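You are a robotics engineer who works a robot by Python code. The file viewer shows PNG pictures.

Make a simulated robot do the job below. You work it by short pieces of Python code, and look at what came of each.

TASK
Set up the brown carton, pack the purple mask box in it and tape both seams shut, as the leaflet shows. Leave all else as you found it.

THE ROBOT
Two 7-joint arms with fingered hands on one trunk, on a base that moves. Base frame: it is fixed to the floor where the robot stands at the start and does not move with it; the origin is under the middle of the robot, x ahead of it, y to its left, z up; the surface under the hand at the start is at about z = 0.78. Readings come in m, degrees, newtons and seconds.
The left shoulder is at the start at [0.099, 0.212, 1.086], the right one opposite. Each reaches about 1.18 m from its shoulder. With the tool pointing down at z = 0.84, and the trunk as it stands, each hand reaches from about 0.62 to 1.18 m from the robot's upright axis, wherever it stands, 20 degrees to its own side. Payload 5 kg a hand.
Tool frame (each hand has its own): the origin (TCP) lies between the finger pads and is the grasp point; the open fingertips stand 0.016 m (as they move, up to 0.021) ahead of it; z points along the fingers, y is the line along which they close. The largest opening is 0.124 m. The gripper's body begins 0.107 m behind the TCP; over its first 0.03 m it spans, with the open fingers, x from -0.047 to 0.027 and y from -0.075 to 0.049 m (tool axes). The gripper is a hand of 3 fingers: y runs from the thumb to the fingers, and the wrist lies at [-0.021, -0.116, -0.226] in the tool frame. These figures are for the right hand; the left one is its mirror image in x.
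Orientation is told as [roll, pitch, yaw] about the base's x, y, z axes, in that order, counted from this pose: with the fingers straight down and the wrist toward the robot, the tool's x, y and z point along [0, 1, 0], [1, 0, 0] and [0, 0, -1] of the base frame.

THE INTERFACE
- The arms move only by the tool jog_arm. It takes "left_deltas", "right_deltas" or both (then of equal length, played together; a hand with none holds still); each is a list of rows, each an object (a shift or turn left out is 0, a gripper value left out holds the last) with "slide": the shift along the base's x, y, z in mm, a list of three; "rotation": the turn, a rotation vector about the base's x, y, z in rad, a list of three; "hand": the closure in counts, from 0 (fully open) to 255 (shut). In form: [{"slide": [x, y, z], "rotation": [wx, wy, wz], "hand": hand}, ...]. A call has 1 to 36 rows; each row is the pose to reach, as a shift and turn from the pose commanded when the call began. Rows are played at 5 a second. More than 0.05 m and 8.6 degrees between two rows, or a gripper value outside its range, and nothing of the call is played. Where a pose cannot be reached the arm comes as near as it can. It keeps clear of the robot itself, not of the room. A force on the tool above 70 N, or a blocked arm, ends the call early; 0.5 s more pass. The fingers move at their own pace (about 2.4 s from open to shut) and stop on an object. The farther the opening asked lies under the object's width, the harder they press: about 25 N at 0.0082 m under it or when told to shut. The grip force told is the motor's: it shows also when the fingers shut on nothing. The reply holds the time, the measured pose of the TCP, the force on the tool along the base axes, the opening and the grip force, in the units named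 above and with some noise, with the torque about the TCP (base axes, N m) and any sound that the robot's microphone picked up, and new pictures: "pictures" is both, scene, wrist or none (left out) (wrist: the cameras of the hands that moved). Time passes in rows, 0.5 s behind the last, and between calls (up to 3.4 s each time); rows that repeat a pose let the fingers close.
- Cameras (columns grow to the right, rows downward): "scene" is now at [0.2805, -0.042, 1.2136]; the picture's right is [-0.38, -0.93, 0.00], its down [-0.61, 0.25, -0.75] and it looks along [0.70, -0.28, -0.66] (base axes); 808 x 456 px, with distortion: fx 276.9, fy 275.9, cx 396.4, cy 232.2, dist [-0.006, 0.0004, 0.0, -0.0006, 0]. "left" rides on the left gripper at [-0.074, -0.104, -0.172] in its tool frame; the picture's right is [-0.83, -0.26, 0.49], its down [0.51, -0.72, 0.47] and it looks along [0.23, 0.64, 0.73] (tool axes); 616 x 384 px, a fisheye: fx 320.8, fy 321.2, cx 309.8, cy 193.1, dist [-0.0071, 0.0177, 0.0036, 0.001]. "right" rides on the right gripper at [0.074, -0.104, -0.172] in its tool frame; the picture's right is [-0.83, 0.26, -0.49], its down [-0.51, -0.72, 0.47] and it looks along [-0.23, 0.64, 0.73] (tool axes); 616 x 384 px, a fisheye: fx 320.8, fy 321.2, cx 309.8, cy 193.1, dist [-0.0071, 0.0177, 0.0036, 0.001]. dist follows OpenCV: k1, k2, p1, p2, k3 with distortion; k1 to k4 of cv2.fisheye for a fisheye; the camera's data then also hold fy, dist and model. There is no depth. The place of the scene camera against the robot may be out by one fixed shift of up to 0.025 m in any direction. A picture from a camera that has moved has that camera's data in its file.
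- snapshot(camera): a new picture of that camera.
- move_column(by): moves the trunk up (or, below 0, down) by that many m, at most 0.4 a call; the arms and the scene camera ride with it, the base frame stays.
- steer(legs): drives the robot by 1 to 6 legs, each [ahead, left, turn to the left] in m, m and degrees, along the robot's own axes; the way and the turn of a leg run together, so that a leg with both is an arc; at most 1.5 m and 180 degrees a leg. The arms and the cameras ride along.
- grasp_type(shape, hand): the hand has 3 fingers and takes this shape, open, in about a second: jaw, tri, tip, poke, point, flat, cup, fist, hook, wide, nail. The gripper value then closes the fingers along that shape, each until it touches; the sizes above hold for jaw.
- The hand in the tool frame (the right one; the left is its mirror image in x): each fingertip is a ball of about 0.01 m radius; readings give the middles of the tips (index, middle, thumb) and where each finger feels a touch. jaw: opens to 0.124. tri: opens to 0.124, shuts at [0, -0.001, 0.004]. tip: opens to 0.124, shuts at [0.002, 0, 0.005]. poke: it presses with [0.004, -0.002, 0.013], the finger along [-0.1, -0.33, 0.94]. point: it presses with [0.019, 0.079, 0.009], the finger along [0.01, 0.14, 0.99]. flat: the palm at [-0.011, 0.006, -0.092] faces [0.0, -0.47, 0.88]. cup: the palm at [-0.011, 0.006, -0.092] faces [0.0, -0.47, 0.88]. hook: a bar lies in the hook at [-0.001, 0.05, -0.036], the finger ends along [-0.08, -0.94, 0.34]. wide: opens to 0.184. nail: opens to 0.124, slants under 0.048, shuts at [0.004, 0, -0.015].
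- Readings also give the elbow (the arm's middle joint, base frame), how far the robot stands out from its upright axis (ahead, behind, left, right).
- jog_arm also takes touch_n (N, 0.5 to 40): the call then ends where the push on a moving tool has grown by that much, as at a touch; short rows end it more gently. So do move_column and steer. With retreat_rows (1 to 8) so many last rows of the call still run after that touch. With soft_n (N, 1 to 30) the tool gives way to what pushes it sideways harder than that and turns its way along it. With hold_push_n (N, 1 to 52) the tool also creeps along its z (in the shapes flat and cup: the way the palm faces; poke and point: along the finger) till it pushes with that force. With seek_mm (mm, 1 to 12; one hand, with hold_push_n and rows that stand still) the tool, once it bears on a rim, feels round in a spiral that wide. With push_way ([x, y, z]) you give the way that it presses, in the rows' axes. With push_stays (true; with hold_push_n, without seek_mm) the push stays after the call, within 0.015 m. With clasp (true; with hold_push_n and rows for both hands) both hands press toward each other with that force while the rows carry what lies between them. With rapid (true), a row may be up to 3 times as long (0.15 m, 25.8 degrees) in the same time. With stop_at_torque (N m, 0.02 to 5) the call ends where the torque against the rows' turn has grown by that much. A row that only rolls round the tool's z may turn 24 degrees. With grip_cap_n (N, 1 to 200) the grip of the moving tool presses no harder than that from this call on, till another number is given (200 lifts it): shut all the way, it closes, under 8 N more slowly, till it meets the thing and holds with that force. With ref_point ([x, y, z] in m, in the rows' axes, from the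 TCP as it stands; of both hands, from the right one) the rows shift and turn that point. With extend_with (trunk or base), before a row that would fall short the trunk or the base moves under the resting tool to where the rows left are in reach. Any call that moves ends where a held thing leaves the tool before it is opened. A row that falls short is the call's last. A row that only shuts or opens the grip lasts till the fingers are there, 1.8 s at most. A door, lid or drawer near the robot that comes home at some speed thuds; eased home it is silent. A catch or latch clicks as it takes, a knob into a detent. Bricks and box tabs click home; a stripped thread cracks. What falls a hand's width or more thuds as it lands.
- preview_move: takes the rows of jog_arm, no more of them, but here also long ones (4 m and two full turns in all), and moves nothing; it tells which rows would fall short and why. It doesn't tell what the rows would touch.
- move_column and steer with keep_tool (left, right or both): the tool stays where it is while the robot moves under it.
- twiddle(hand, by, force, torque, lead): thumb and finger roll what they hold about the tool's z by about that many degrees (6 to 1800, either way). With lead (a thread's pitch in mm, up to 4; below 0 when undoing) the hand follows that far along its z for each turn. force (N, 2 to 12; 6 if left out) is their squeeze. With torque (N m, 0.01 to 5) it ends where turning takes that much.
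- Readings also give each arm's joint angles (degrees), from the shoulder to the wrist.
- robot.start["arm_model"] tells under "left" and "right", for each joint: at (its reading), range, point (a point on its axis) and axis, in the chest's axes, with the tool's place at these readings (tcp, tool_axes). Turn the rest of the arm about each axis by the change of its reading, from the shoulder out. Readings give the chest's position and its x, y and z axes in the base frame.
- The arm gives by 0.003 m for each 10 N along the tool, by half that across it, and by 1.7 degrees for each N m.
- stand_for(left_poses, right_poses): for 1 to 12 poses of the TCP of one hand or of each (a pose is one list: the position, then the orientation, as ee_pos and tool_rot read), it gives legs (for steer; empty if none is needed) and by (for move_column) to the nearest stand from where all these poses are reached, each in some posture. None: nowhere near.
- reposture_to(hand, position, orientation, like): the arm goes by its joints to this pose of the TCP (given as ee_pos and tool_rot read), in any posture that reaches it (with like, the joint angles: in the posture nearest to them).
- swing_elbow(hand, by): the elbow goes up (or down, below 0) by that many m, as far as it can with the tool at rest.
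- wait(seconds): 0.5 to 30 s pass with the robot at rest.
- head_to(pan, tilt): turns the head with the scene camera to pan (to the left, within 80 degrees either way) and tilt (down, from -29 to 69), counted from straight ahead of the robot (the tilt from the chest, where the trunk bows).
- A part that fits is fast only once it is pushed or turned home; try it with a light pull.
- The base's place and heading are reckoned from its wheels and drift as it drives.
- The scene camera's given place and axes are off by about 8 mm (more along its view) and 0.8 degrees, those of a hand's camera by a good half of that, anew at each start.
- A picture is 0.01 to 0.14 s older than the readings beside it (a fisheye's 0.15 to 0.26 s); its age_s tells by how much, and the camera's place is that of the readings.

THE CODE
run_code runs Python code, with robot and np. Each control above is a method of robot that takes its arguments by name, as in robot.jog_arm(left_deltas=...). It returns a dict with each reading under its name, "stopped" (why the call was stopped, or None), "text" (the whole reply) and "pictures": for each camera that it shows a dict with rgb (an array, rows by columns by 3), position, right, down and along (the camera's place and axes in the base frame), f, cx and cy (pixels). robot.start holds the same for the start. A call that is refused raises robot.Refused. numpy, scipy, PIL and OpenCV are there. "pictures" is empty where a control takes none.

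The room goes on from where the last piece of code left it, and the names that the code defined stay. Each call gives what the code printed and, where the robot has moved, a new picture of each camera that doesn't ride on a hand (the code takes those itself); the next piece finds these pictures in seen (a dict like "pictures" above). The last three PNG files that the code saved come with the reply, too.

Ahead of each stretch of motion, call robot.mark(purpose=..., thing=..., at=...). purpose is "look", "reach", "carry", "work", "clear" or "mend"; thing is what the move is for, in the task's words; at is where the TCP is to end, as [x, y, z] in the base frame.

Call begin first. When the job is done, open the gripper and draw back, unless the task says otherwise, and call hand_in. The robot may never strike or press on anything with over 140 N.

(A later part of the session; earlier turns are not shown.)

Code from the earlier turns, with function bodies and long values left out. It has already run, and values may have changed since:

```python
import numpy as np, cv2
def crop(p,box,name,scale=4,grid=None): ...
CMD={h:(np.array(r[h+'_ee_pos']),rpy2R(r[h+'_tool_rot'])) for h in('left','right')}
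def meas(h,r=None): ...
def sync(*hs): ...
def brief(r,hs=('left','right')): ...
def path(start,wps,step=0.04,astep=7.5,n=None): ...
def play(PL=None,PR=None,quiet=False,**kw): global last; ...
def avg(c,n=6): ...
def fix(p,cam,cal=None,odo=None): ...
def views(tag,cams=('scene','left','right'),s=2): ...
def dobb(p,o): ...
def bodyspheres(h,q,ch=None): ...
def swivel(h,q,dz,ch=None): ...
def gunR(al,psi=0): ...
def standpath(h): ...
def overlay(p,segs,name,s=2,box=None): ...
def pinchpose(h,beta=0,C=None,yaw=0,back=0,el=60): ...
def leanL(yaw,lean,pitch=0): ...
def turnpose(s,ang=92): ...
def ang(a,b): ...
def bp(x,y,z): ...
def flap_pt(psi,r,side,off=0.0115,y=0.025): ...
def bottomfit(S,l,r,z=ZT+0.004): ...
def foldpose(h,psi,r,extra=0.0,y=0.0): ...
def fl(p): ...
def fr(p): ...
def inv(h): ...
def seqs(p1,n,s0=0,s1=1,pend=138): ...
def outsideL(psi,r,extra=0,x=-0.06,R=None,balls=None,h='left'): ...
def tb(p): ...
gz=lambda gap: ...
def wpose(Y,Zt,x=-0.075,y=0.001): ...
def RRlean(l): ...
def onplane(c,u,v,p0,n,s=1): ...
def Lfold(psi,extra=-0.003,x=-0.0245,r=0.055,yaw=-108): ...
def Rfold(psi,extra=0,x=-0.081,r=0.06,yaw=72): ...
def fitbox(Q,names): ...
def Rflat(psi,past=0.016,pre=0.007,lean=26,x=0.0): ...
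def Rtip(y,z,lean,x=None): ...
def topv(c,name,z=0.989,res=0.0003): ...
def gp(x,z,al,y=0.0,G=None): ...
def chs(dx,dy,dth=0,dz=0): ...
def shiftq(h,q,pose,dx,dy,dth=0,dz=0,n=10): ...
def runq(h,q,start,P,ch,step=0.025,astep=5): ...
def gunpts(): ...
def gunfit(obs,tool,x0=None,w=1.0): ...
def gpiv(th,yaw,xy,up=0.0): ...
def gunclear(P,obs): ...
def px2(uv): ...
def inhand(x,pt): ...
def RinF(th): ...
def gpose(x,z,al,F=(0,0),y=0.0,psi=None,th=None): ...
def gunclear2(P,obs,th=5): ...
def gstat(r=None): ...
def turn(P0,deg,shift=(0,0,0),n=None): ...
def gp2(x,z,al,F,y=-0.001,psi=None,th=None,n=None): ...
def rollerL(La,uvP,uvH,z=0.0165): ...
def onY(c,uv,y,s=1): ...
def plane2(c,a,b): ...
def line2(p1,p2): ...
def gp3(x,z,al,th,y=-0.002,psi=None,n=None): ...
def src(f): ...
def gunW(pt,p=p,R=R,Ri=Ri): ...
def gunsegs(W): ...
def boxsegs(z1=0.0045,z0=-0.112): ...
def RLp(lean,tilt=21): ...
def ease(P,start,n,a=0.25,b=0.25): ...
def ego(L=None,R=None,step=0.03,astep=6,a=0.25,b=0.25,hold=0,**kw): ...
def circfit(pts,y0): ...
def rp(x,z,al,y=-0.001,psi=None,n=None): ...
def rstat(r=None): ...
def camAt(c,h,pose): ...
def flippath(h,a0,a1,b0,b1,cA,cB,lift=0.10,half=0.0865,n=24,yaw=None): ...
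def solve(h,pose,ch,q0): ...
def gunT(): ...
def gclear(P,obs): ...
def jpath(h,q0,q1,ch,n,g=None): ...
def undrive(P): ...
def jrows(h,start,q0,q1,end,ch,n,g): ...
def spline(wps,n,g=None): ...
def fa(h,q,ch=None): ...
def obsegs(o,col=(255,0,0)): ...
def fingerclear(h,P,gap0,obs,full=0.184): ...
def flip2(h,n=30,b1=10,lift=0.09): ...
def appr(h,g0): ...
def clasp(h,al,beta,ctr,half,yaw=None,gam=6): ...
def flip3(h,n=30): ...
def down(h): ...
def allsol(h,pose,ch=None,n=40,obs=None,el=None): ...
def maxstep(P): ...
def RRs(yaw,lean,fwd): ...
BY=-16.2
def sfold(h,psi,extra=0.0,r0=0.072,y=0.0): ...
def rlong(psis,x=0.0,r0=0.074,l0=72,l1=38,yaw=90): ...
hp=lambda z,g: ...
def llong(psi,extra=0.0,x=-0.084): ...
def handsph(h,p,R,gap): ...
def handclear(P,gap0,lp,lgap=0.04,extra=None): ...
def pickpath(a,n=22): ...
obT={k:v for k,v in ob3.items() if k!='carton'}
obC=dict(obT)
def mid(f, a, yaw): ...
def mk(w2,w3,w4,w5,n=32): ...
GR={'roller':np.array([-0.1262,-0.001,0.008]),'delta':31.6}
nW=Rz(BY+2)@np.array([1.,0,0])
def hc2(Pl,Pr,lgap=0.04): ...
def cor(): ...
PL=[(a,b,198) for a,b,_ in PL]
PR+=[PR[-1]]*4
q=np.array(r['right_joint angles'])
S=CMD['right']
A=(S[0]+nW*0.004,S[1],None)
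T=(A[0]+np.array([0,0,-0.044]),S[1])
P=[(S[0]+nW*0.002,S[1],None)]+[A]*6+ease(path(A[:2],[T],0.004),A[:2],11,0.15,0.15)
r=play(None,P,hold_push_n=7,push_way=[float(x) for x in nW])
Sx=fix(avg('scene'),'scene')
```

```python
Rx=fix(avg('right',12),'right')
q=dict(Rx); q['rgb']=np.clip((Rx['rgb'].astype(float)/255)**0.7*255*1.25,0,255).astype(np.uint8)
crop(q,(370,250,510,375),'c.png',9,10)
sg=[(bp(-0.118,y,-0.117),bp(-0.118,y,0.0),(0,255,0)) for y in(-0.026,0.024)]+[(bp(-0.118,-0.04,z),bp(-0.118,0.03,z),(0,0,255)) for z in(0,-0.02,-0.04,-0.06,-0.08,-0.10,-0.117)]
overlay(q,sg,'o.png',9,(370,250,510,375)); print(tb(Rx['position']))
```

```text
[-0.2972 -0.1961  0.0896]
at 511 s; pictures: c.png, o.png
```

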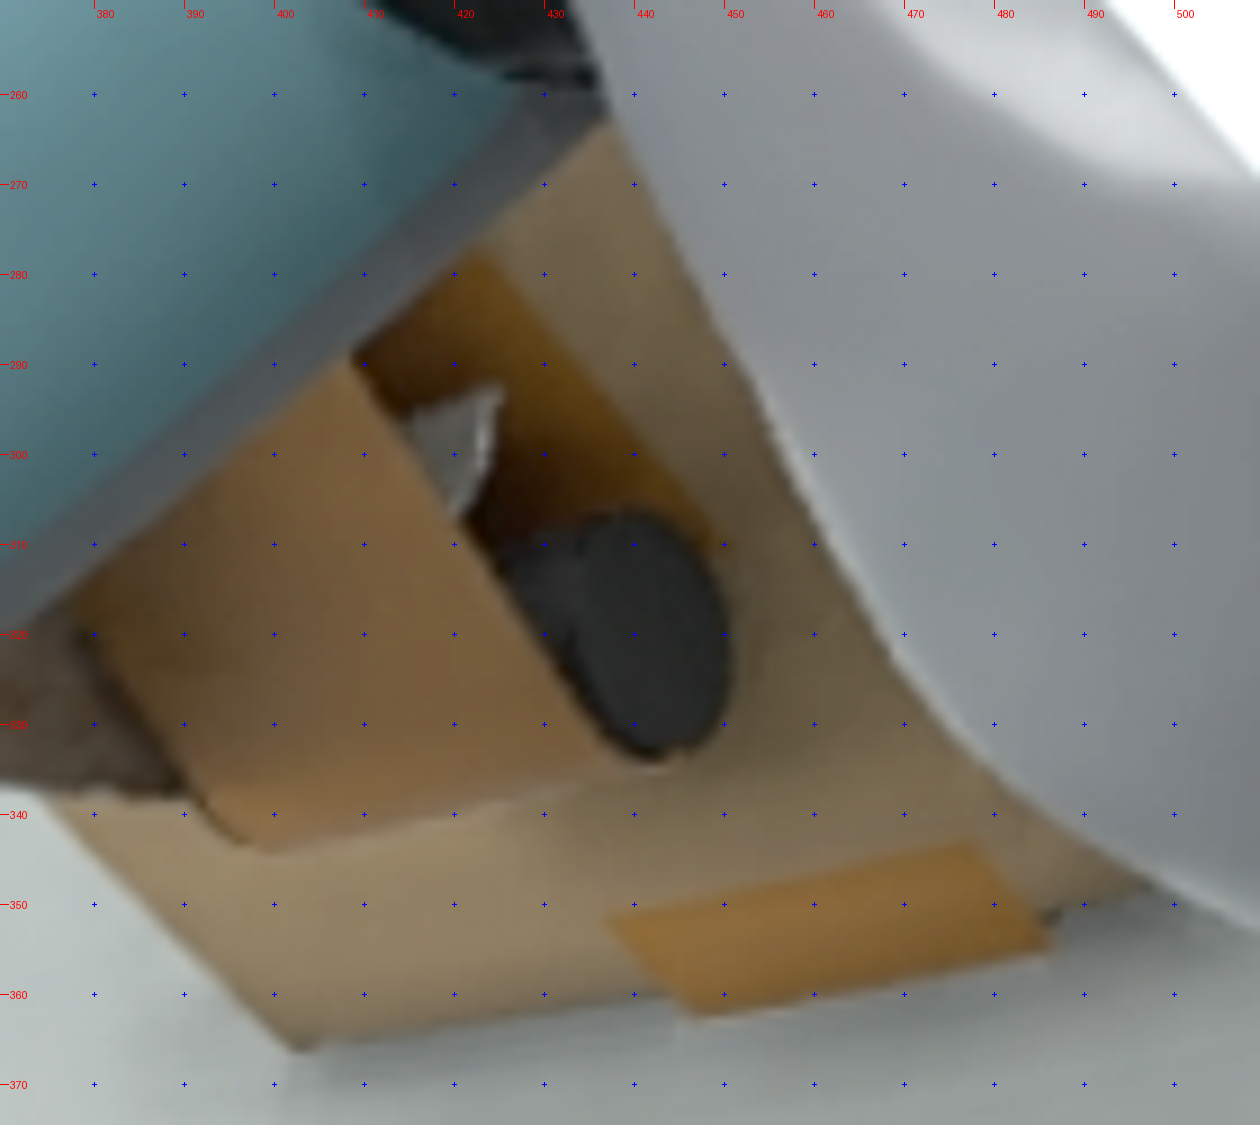

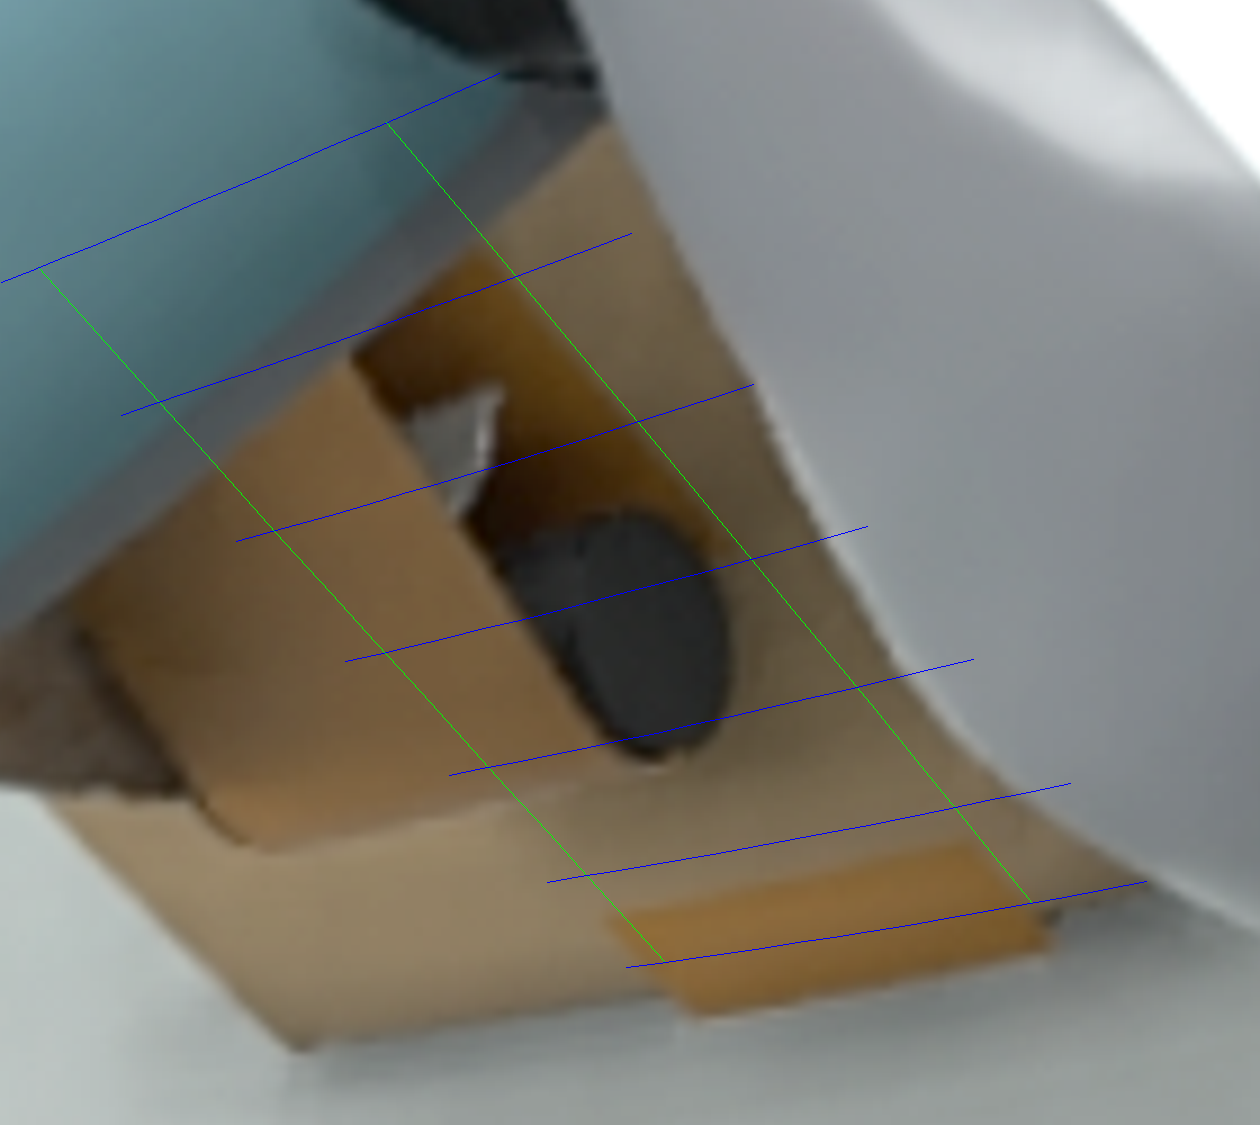

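```python
S=CMD['right']; r0=tb(S[0]+S[1]@GR['roller']); print(r0)
W=[rp(r0[0]-dx,r0[2],al,y=r0[1],psi=BY+2.2)[:2]+(None,) for dx,al in[(0,37),(0,40),(0.0005,43),(0.0015,46),(0.0025,48.5),(0.003,50)]]
robot.mark(purpose='work',thing='cut the top tape with the blade',at=[float(x) for x in W[-1][0]])
r=play(None,W,hold_push_n=7,push_way=[float(x) for x in nW]); rstat(r); print(r['left_ee_pos'])
Rx=fix(avg('right',8),'right'); q=dict(Rx); q['rgb']=np.clip((Rx['rgb'].astype(float)/255)**0.7*255*1.25,0,255).astype(np.uint8); crop(q,(370,250,510,375),'c.png',8,10)
```

```text
[-0.1301 -0.0007 -0.0496]
t 512.9 stopped: None
  right [0.6286, -0.3967, 0.9723] [89.8, -9.7, -14.0] F [-0.9, -1.3, -3.4] T [-0.07, -0.04, 0.03] gap 0.1162 gf 25.2 q [87.4, 54.6, -83.6, 118.4, 97.5, 17.9, 47.8] el [0.1643, -0.8964, 1.0173]
  > left_touch: [[-0.0138, 0.031, 0.0171], -, [-0.0052, -0.0361, 0.0152]]
  > right_touch: [[0.0086, 0.0469, -0.0125], [-0.0129, 0.048, 0.0054], [-0.0015, -0.0579, -0.0139]]
  > right joints allow a turn about the tool's z of: [180.0, -360.0]
roller [-0.1393 -0.0018 -0.0498] al 48.7 F on gun [-0.5 -1.5  0.5] T [-0.06 -0.06  0.03] left F [ 1.2  1.4 19.7] tips [[0.0091, 0.0608, 0.0067], [-0.0157, 0.0553, 0.0058], [-0.0044, -0.069, 0.0026]] [[0.0086, 0.0469, -0.0125], [-0.0129, 0.048, 0.0054], [-0.0015, -0.0579, -0.0139]] []
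[0.8405, -0.4483, 0.9206]
at 513 s; pictures: scene, c.png
```

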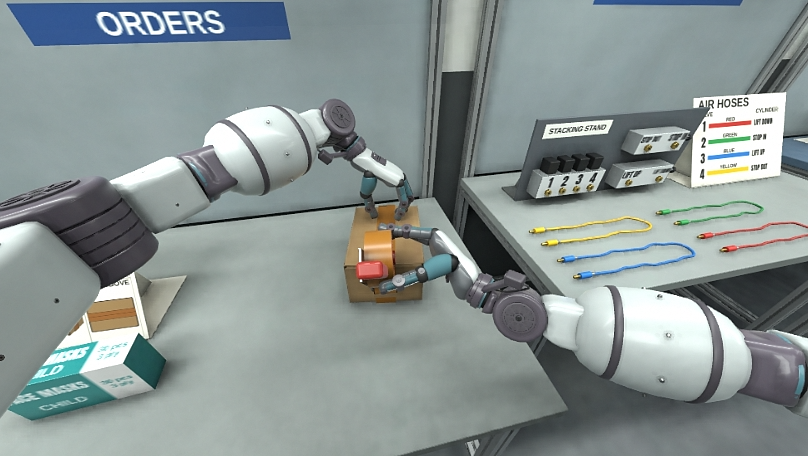

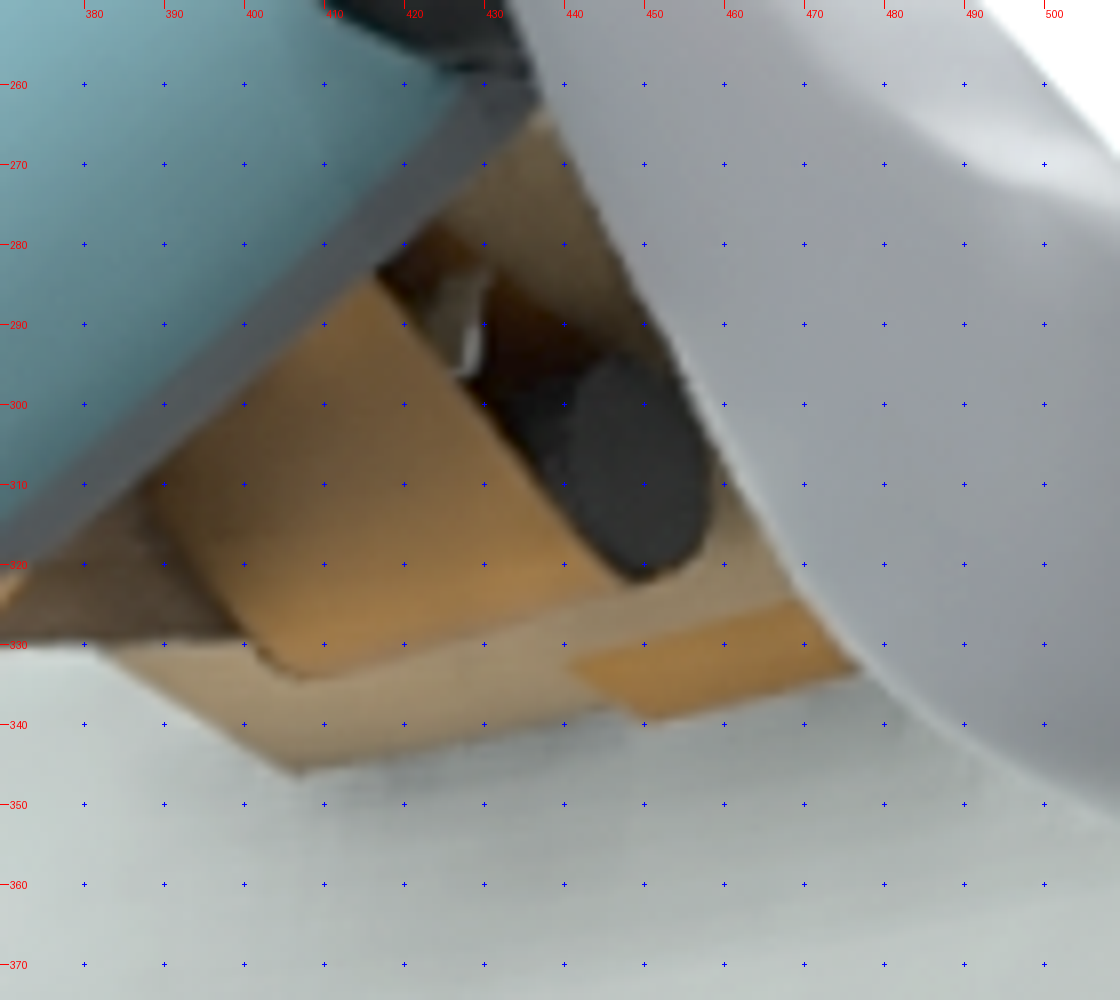

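```python
p,R=meas('right')
X2=onplane(Rx,449.3,308,p+R@[0,0,-0.019],R[:,2],1); print(tb(X2).round(4),(R.T@(X2-p)).round(4))
X2=onplane(Rx,430,284,p+R@[0,0,-0.017],R[:,2],1); print('blade',tb(X2).round(4),(R.T@(X2-p)).round(4))
V=views('a',('right','left')); Sx=fix(avg('scene'),'scene'); overlay(Sx,boxsegs(),'s.png',5,(300,150,500,340))
```

```text
[-0.1322 -0.0286 -0.0518] [-0.1293  0.0046 -0.019 ]
blade [-0.123  -0.0261 -0.0255] [-0.1049  0.0182 -0.017 ]
at 513 s; pictures: r_a.png, l_a.png, s.png
```

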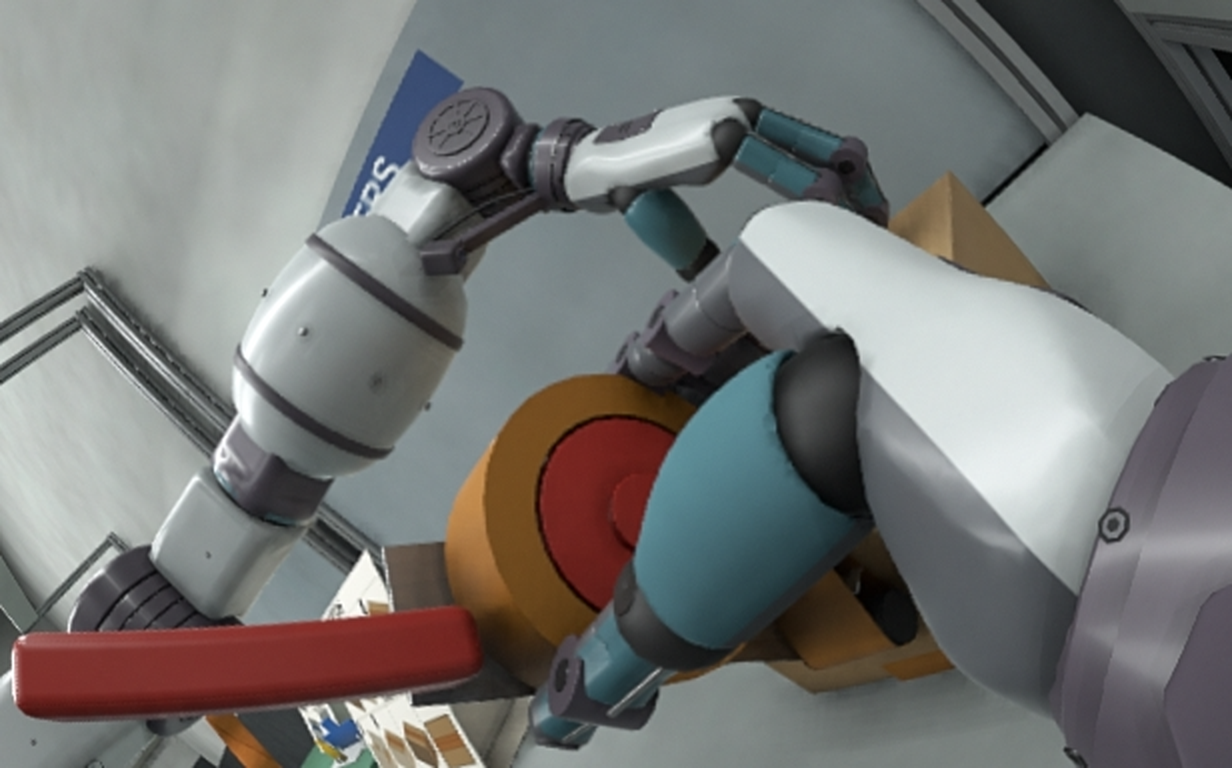

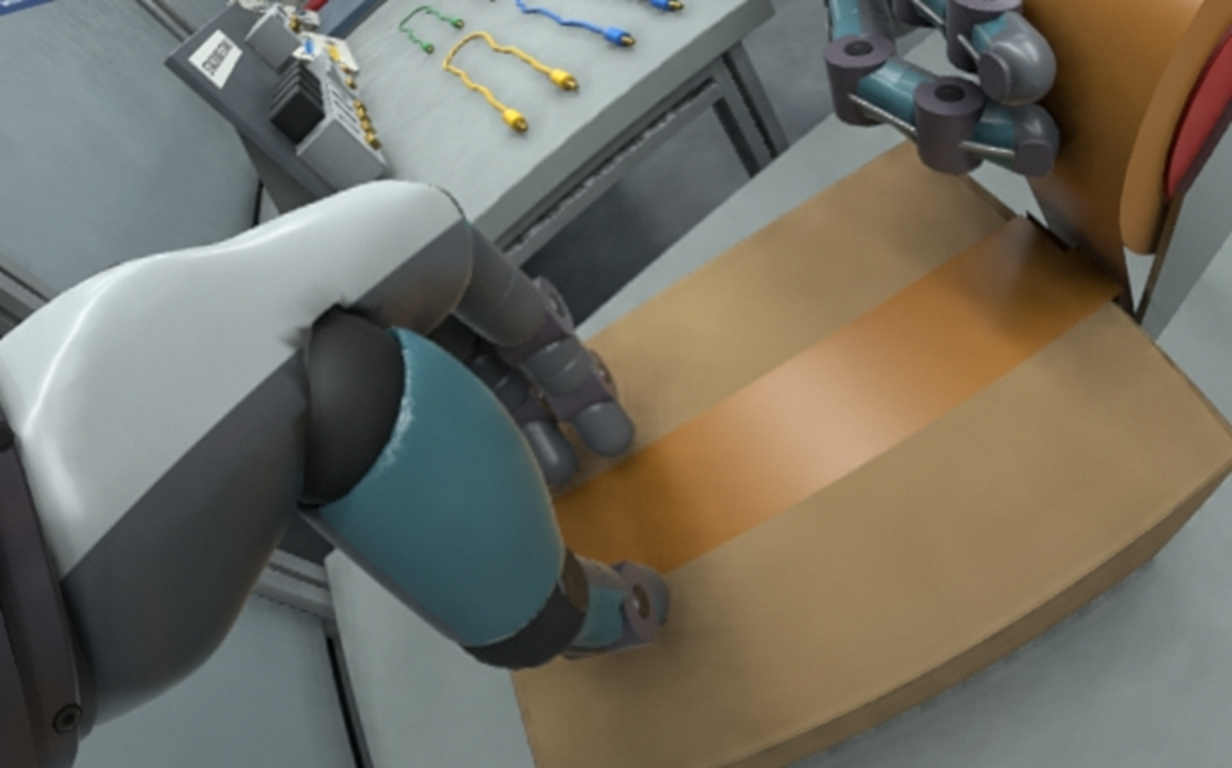

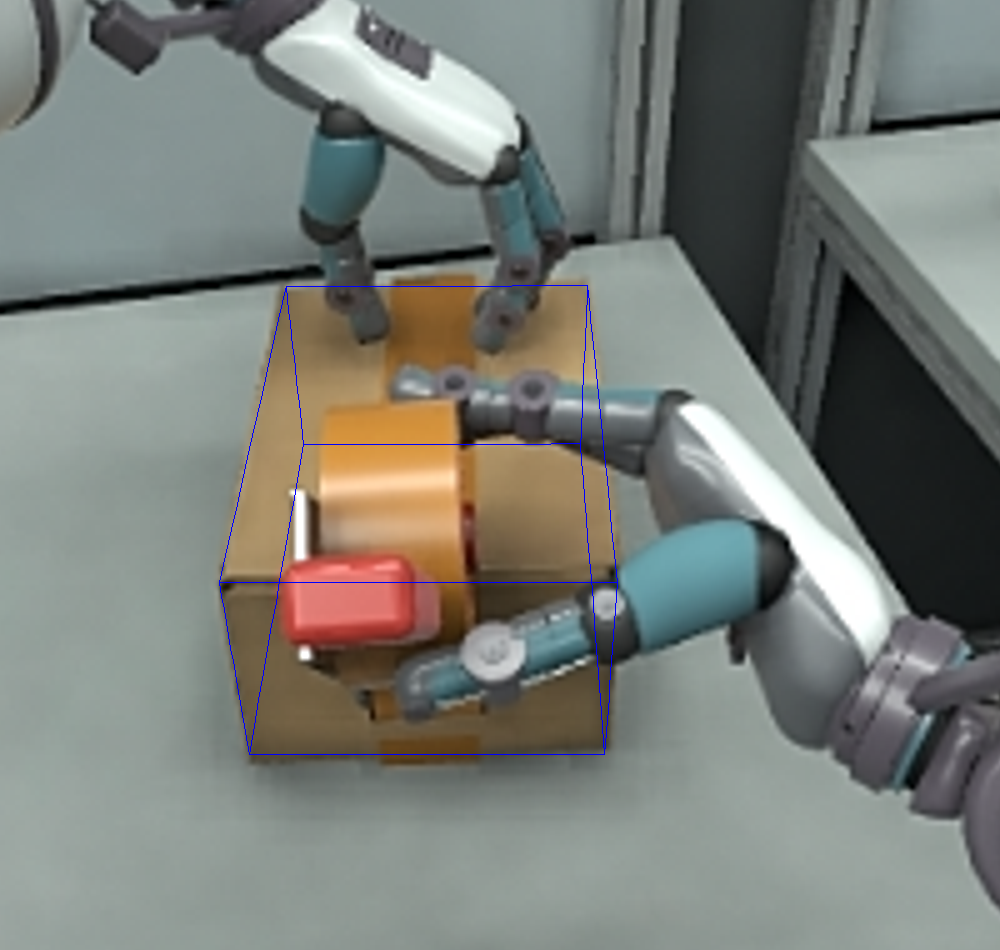

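```python
GR={'roller':np.array([-0.1285,0.004,0.008]),'delta':34.7}
sync('right'); S=CMD['right']; r0=tb(S[0]+S[1]@GR['roller']); rstat()
W=[rp(r0[0]+dx,r0[2],al,y=r0[1],psi=BY+2.2)[:2]+(None,) for dx,al in[(0.0005,47),(0.001,49.5),(0.001,52),(0.001,54),(0.001,55.5)]]
print(gclear(W,{'c':obC['carton']}),fingerclear('right',W,0.117,obC),hc2([meas('left')],[W[-1]]))
r=play(None,W+[W[-1]]*2); rstat(r); print(r['left_ee_pos'])
Rx=fix(avg('right',8),'right'); q=dict(Rx); q['rgb']=np.clip((Rx['rgb'].astype(float)/255)**0.7*255*1.25,0,255).astype(np.uint8); crop(q,(370,250,510,375),'c.png',8,10); V=views('a',('left',))
```

```text
roller [-0.134  -0.0016 -0.0512] al 45.6 F on gun [-0.5 -1.5  0.5] T [-0.06 -0.06  0.03] left F [ 1.2  1.4 19.7] tips [[0.0091, 0.0608, 0.0067], [-0.0157, 0.0553, 0.0058], [-0.0044, -0.069, 0.0026]] [[0.0086, 0.0469, -0.0125], [-0.0129, 0.048, 0.0054], [-0.0015, -0.0579, -0.0139]] []
(np.float64(-0.00956367226464), 'c', 4) (np.float64(0.04353037528770076), 'carton', 4) [0.082]
t 514.8 stopped: None
  right [0.6505, -0.4029, 0.9753] [90.1, 0.3, -14.2] F [-3.2, -0.4, -1.2] T [0.0, 0.14, 0.07] gap 0.1166 gf 24.5 q [92.8, 54.4, -86.7, 117.7, 115.2, 14.3, 42.3] el [0.1763, -0.9005, 1.0415]
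  > left_mean force: [0.4, 0.23, 19.22]
  > left_touch: [[-0.0127, 0.0301, 0.0164], -, [-0.0053, -0.036, 0.0163]]
  > right_mean force: [-2.61, -0.09, -2.12]
  > right_touch: [[0.0077, 0.0475, -0.0115], [-0.013, 0.0474, 0.0066], [0.0025, -0.0573, -0.0136]]
  > right joints allow a turn about the tool's z of: [170.0, -360.0]
roller [-0.1335 -0.0016 -0.0507] al 55.6 F on gun [-2.48 -0.81  1.78] T [-0.04  0.13  0.07] left F [ 0.3  0.3 19.2] tips [[0.0071, 0.0622, 0.0069], [-0.0157, 0.0553, 0.0058], [0.0011, -0.0686, 0.0028]] [[0.0077, 0.0475, -0.0115], [-0.013, 0.0474, 0.0066], [0.0025, -0.0573, -0.0136]] []
[0.8397, -0.4485, 0.9215]
at 515 s; pictures: scene, c.png, l_a.png
```

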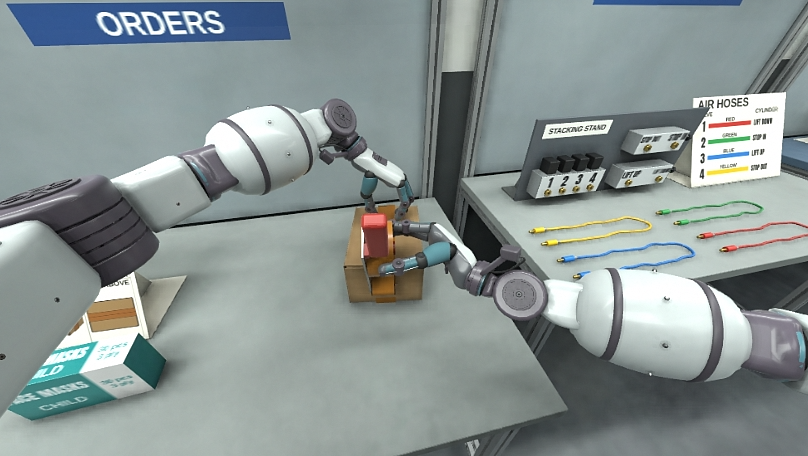

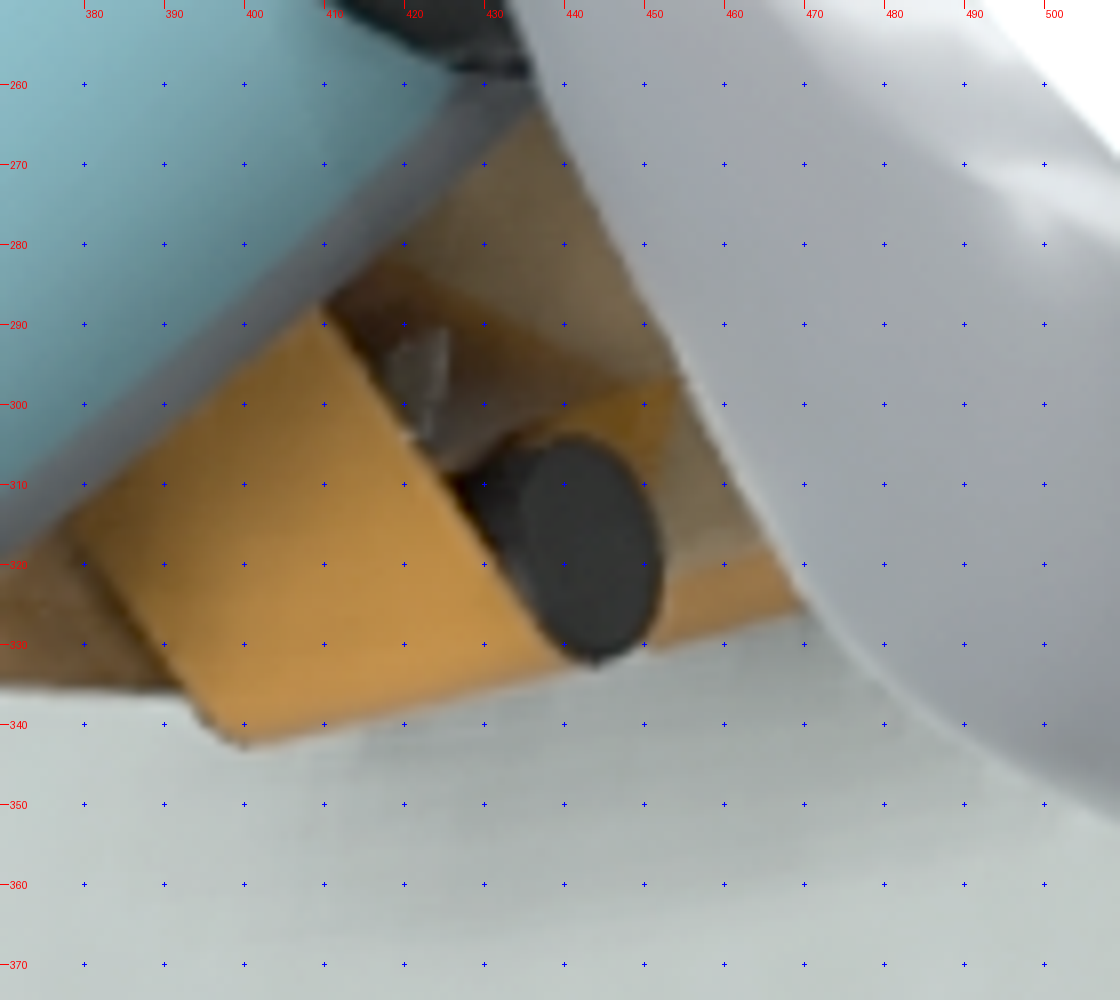

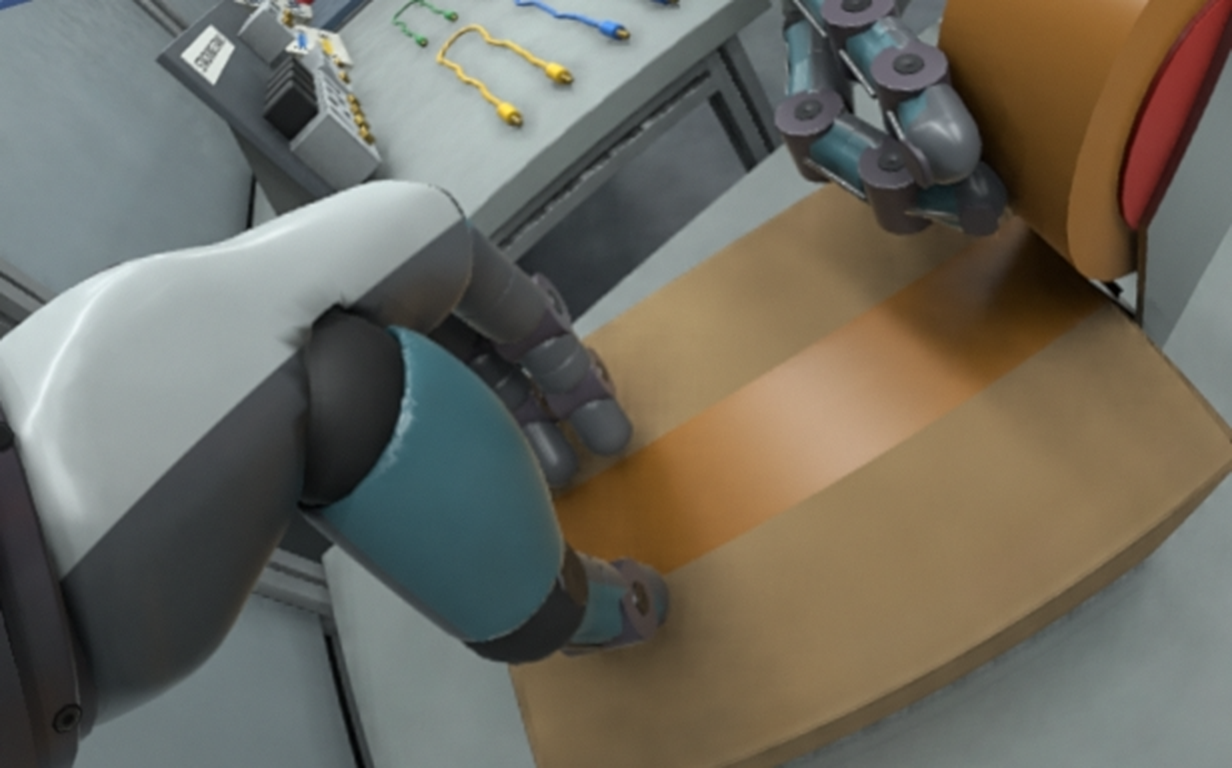

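```python
GR={'roller':np.array([-0.1265,-0.0015,0.008]),'delta':32.3}
S=CMD['right']; r0=tb(S[0]+S[1]@GR['roller']); rstat(); print(r0)
W=[rp(x,-0.0505,al,y=r0[1],psi=BY+2.2)[:2]+(None,) for x,al in[(-0.1375,57),(-0.1355,56),(-0.134,55.3),(-0.133,55)]]
r=play(None,W+[W[-1]]*2); rstat(r); print(r['left_ee_pos'])
Rx=fix(avg('right',8),'right'); q=dict(Rx); q['rgb']=np.clip((Rx['rgb'].astype(float)/255)**0.7*255*1.25,0,255).astype(np.uint8); crop(q,(370,250,510,375),'c.png',8,10)
```

```text
roller [-0.1389 -0.0018 -0.0487] al 58.0 F on gun [-2.48 -0.81  1.78] T [-0.04  0.13  0.07] left F [ 0.3  0.3 19.2] tips [[0.0071, 0.0622, 0.0069], [-0.0157, 0.0553, 0.0058], [0.0011, -0.0686, 0.0028]] [[0.0077, 0.0475, -0.0115], [-0.013, 0.0474, 0.0066], [0.0025, -0.0573, -0.0136]] []
[-0.1384 -0.0018 -0.0492]
t 516.4 stopped: None
  right [0.6491, -0.4018, 0.9745] [90.0, -1.9, -14.2] F [-6.3, 1.9, -1.2] T [0.04, 0.31, 0.13] gap 0.1163 gf 24.9 q [90.9, 54.3, -84.9, 117.5, 111.3, 14.3, 43.3] el [0.1763, -0.8997, 1.0333]
  > left_mean force: [1.99, -0.95, 18.77]
  > left_touch: [[-0.0143, 0.0308, 0.0166], -, [-0.0053, -0.0349, 0.016]]
  > right_mean force: [-5.5, 1.12, -1.59]
  > right_touch: [[0.0074, 0.0477, -0.0127], [-0.013, 0.0478, 0.0061], [0.0019, -0.0585, -0.0139]]
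  > right joints allow a turn about the tool's z of: [180.0, -360.0]
roller [-0.1357 -0.0012 -0.0495] al 55.8 F on gun [-5.59 -0.46  2.31] T [-0.05  0.31  0.13] left F [ 2.2 -0.4 18.8] tips [[0.0075, 0.0609, 0.0069], [-0.0159, 0.0541, 0.0057], [0.001, -0.0697, 0.0034]] [[0.0074, 0.0477, -0.0127], [-0.013, 0.0478, 0.0061], [0.0019, -0.0585, -0.0139]] []
[0.84, -0.4481, 0.922]
at 516 s; pictures: scene, c.png
```

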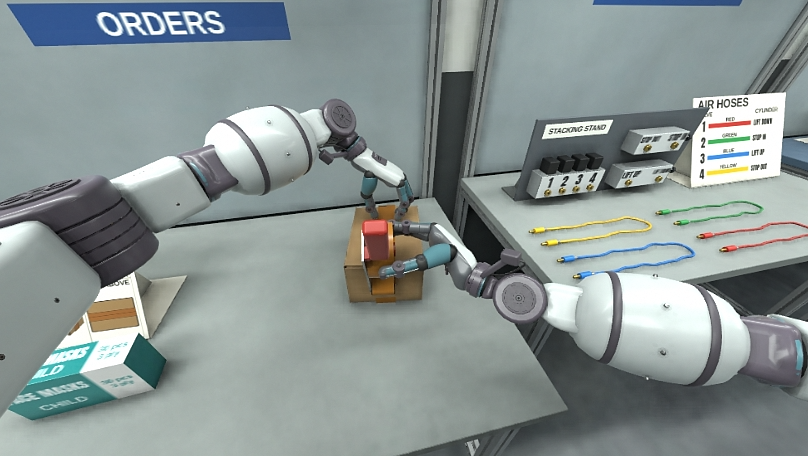

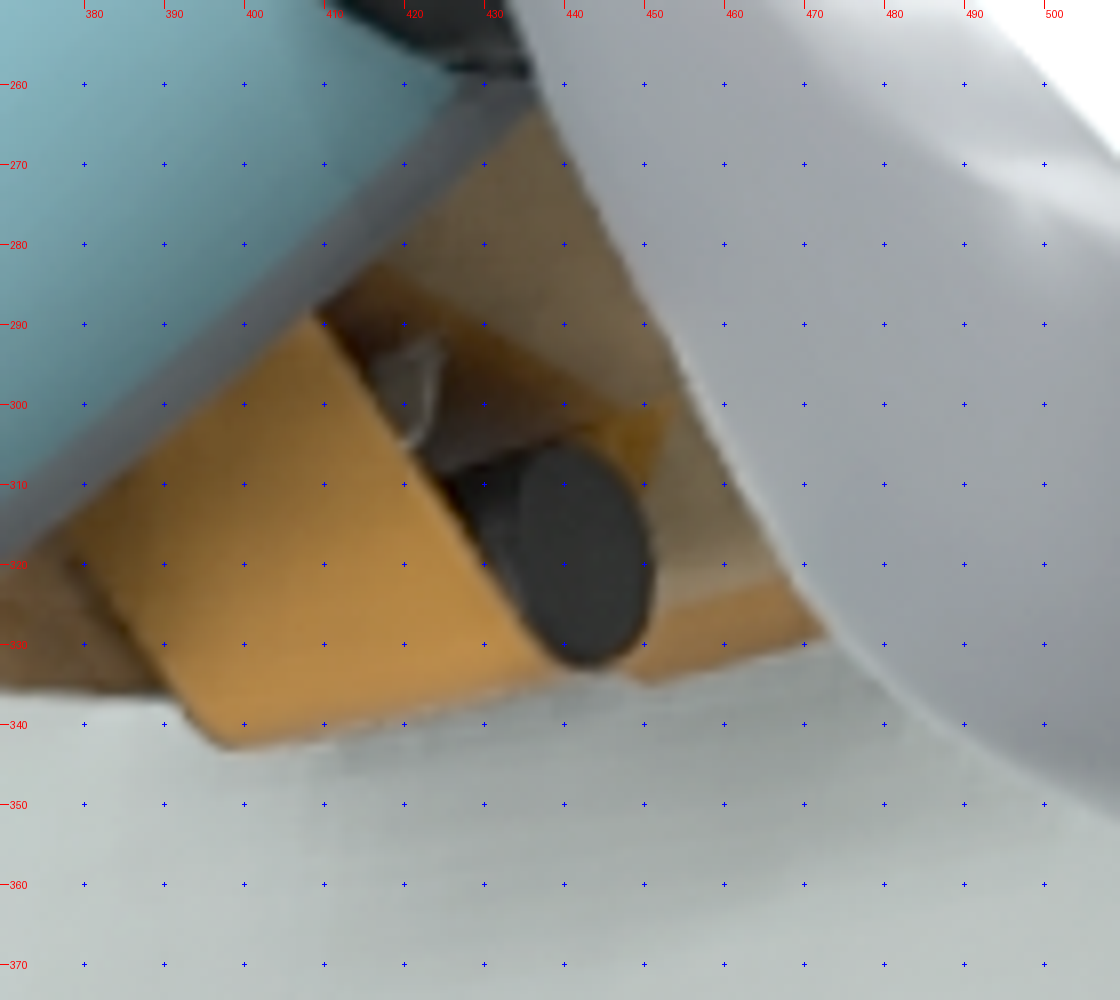

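```python
y0=-0.0018
W=[rp(x,-0.0505,al,y=y0,psi=BY+2.2)[:2]+(None,) for x,al in[(-0.132,52),(-0.130,48),(-0.128,45),(-0.127,45),(-0.127,47),(-0.127,49),(-0.1272,50.5),(-0.1275,52)]]
robot.mark(purpose='work',thing='cut the top tape with the blade',at=[float(x) for x in W[-1][0]])
r=play(None,W+[W[-1]]*2); rstat(r); print(r['left_ee_pos'])
Rx=fix(avg('right',8),'right'); q=dict(Rx); q['rgb']=np.clip((Rx['rgb'].astype(float)/255)**0.6*255*1.25,0,255).astype(np.uint8); crop(q,(370,250,510,375),'c.png',8,10)
```

```text
t 518.6 stopped: None
  right [0.6459, -0.4016, 0.9724] [90.2, -4.6, -13.9] F [-11.8, 2.7, 0.0] T [0.09, 0.72, 0.05] gap 0.1156 gf 24.8 q [86.7, 53.9, -80.8, 117.0, 103.9, 13.6, 46.7] el [0.1673, -0.894, 1.0142]
  > left_mean force: [2.97, -0.4, 17.51]
  > left_touch: [[-0.0126, 0.0312, 0.016], -, [-0.0054, -0.0365, 0.0163]]
  > right_mean force: [-11.81, 2.5, -1.01]
  > right_touch: [[0.008, 0.0457, -0.0113], [-0.0128, 0.0477, 0.0064], [0.0019, -0.0588, -0.014]]
  > right joints allow a turn about the tool's z of: [0.0, -360.0]
  > heard: snap, rip, snap
roller [-0.133  -0.0012 -0.0513] al 53.1 F on gun [-12.04  -0.89   2.89] T [-0.11  0.72  0.05] left F [ 3.   0.4 17.5] tips [[0.0083, 0.061, 0.0073], [-0.0159, 0.0541, 0.0057], [0.0012, -0.0698, 0.0031]] [[0.008, 0.0457, -0.0113], [-0.0128, 0.0477, 0.0064], [0.0019, -0.0588, -0.014]] ['heard: snap, rip, snap']
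[0.841, -0.4484, 0.9206]
at 519 s; pictures: scene, c.png
```

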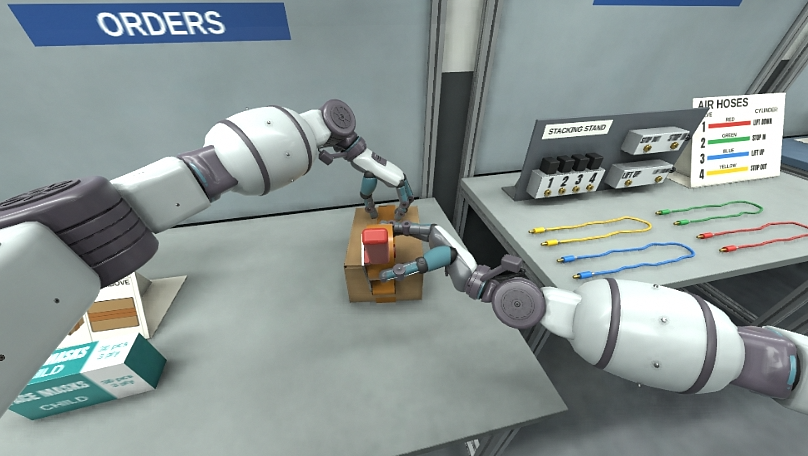

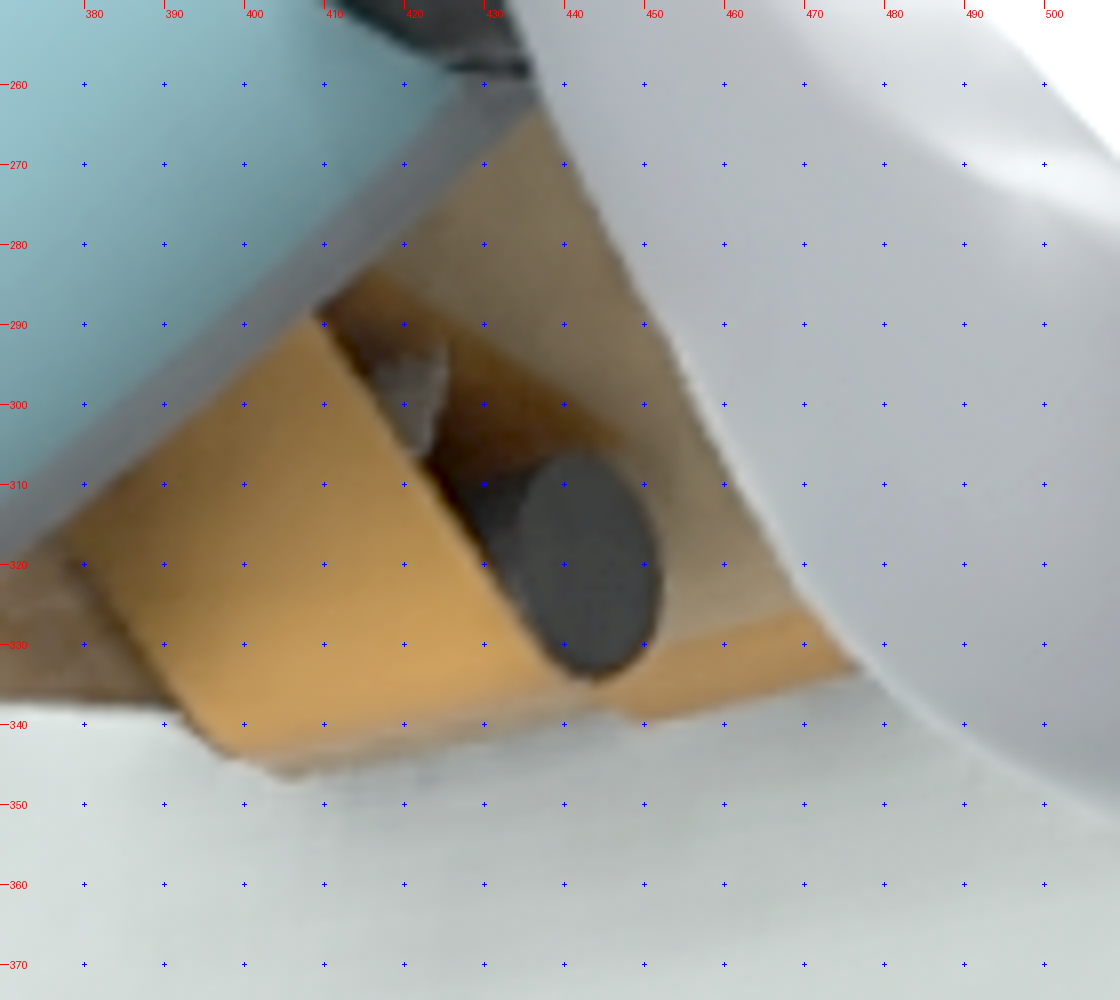

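```python
W=[rp(x,z,al,y=y0,psi=BY+2.2)[:2]+(None,) for x,z,al in[(-0.132,-0.0505,52),(-0.138,-0.0505,51.5),(-0.142,-0.052,48),(-0.143,-0.056,43),(-0.142,-0.061,38.5),(-0.140,-0.0645,36),(-0.139,-0.066,35)]]
robot.mark(purpose='mend',thing='bottom tape, too short on the near end wall',at=[float(x) for x in W[-1][0]])
r=play(None,W); rstat(r); print(r['left_ee_pos'])
Rx=fix(avg('right',8),'right'); q=dict(Rx); q['rgb']=np.clip((Rx['rgb'].astype(float)/255)**0.6*255*1.25,0,255).astype(np.uint8); crop(q,(370,250,510,375),'c.png',8,10)
q0=np.array(r['right_joint angles']); qd,e=runq('right',q0,W[-1][:2],[rp(-0.131,-0.091,35,psi=BY+2)[:2]],None)
print(qd[-1].round(0),e,sorted([(round(dobb(c,obT['table'])-rr,3),n) for n,(c,rr) in bodyspheres('right',qd[-1]).items()])[:4])
```

```text
t 520.6 stopped: None
  right [0.6024, -0.3902, 0.9478] [90.2, -22.5, -14.1] F [-0.2, -0.6, -3.1] T [-0.06, -0.01, 0.08] gap 0.1162 gf 24.8 q [81.8, 53.8, -83.1, 116.6, 76.2, 26.5, 53.5] el [0.1535, -0.8894, 0.9909]
  > left_touch: [[-0.0135, 0.0305, 0.0151], -, -]
  > right_touch: [[0.009, 0.0478, -0.0115], [-0.0141, 0.0488, 0.0054], [0.0012, -0.0564, -0.0133]]
  > right joints allow a turn about the tool's z of: [200.0, -360.0]
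roller [-0.1396 -0.001  -0.0671] al 35.2 F on gun [-0.02 -0.63  0.8 ] T [-0.05 -0.03  0.08] left F [ 0.8  1.2 20.4] tips [[0.0085, 0.0617, 0.0071], [-0.0157, 0.0558, 0.006], [-0.0011, -0.0692, 0.0029]] [[0.009, 0.0478, -0.0115], [-0.0141, 0.0488, 0.0054], [0.0012, -0.0564, -0.0133]] []
[0.8412, -0.4482, 0.9209]
[ 82.  53. -85. 114.  73.  28.  56.] 5.562916094433265e-10 [(np.float64(0.026), 'wr1'), (np.float64(0.037), 'wr2'), (np.float64(0.045), 'f15'), (np.float64(0.049), 'f08')]
at 521 s; pictures: scene, c.png
```

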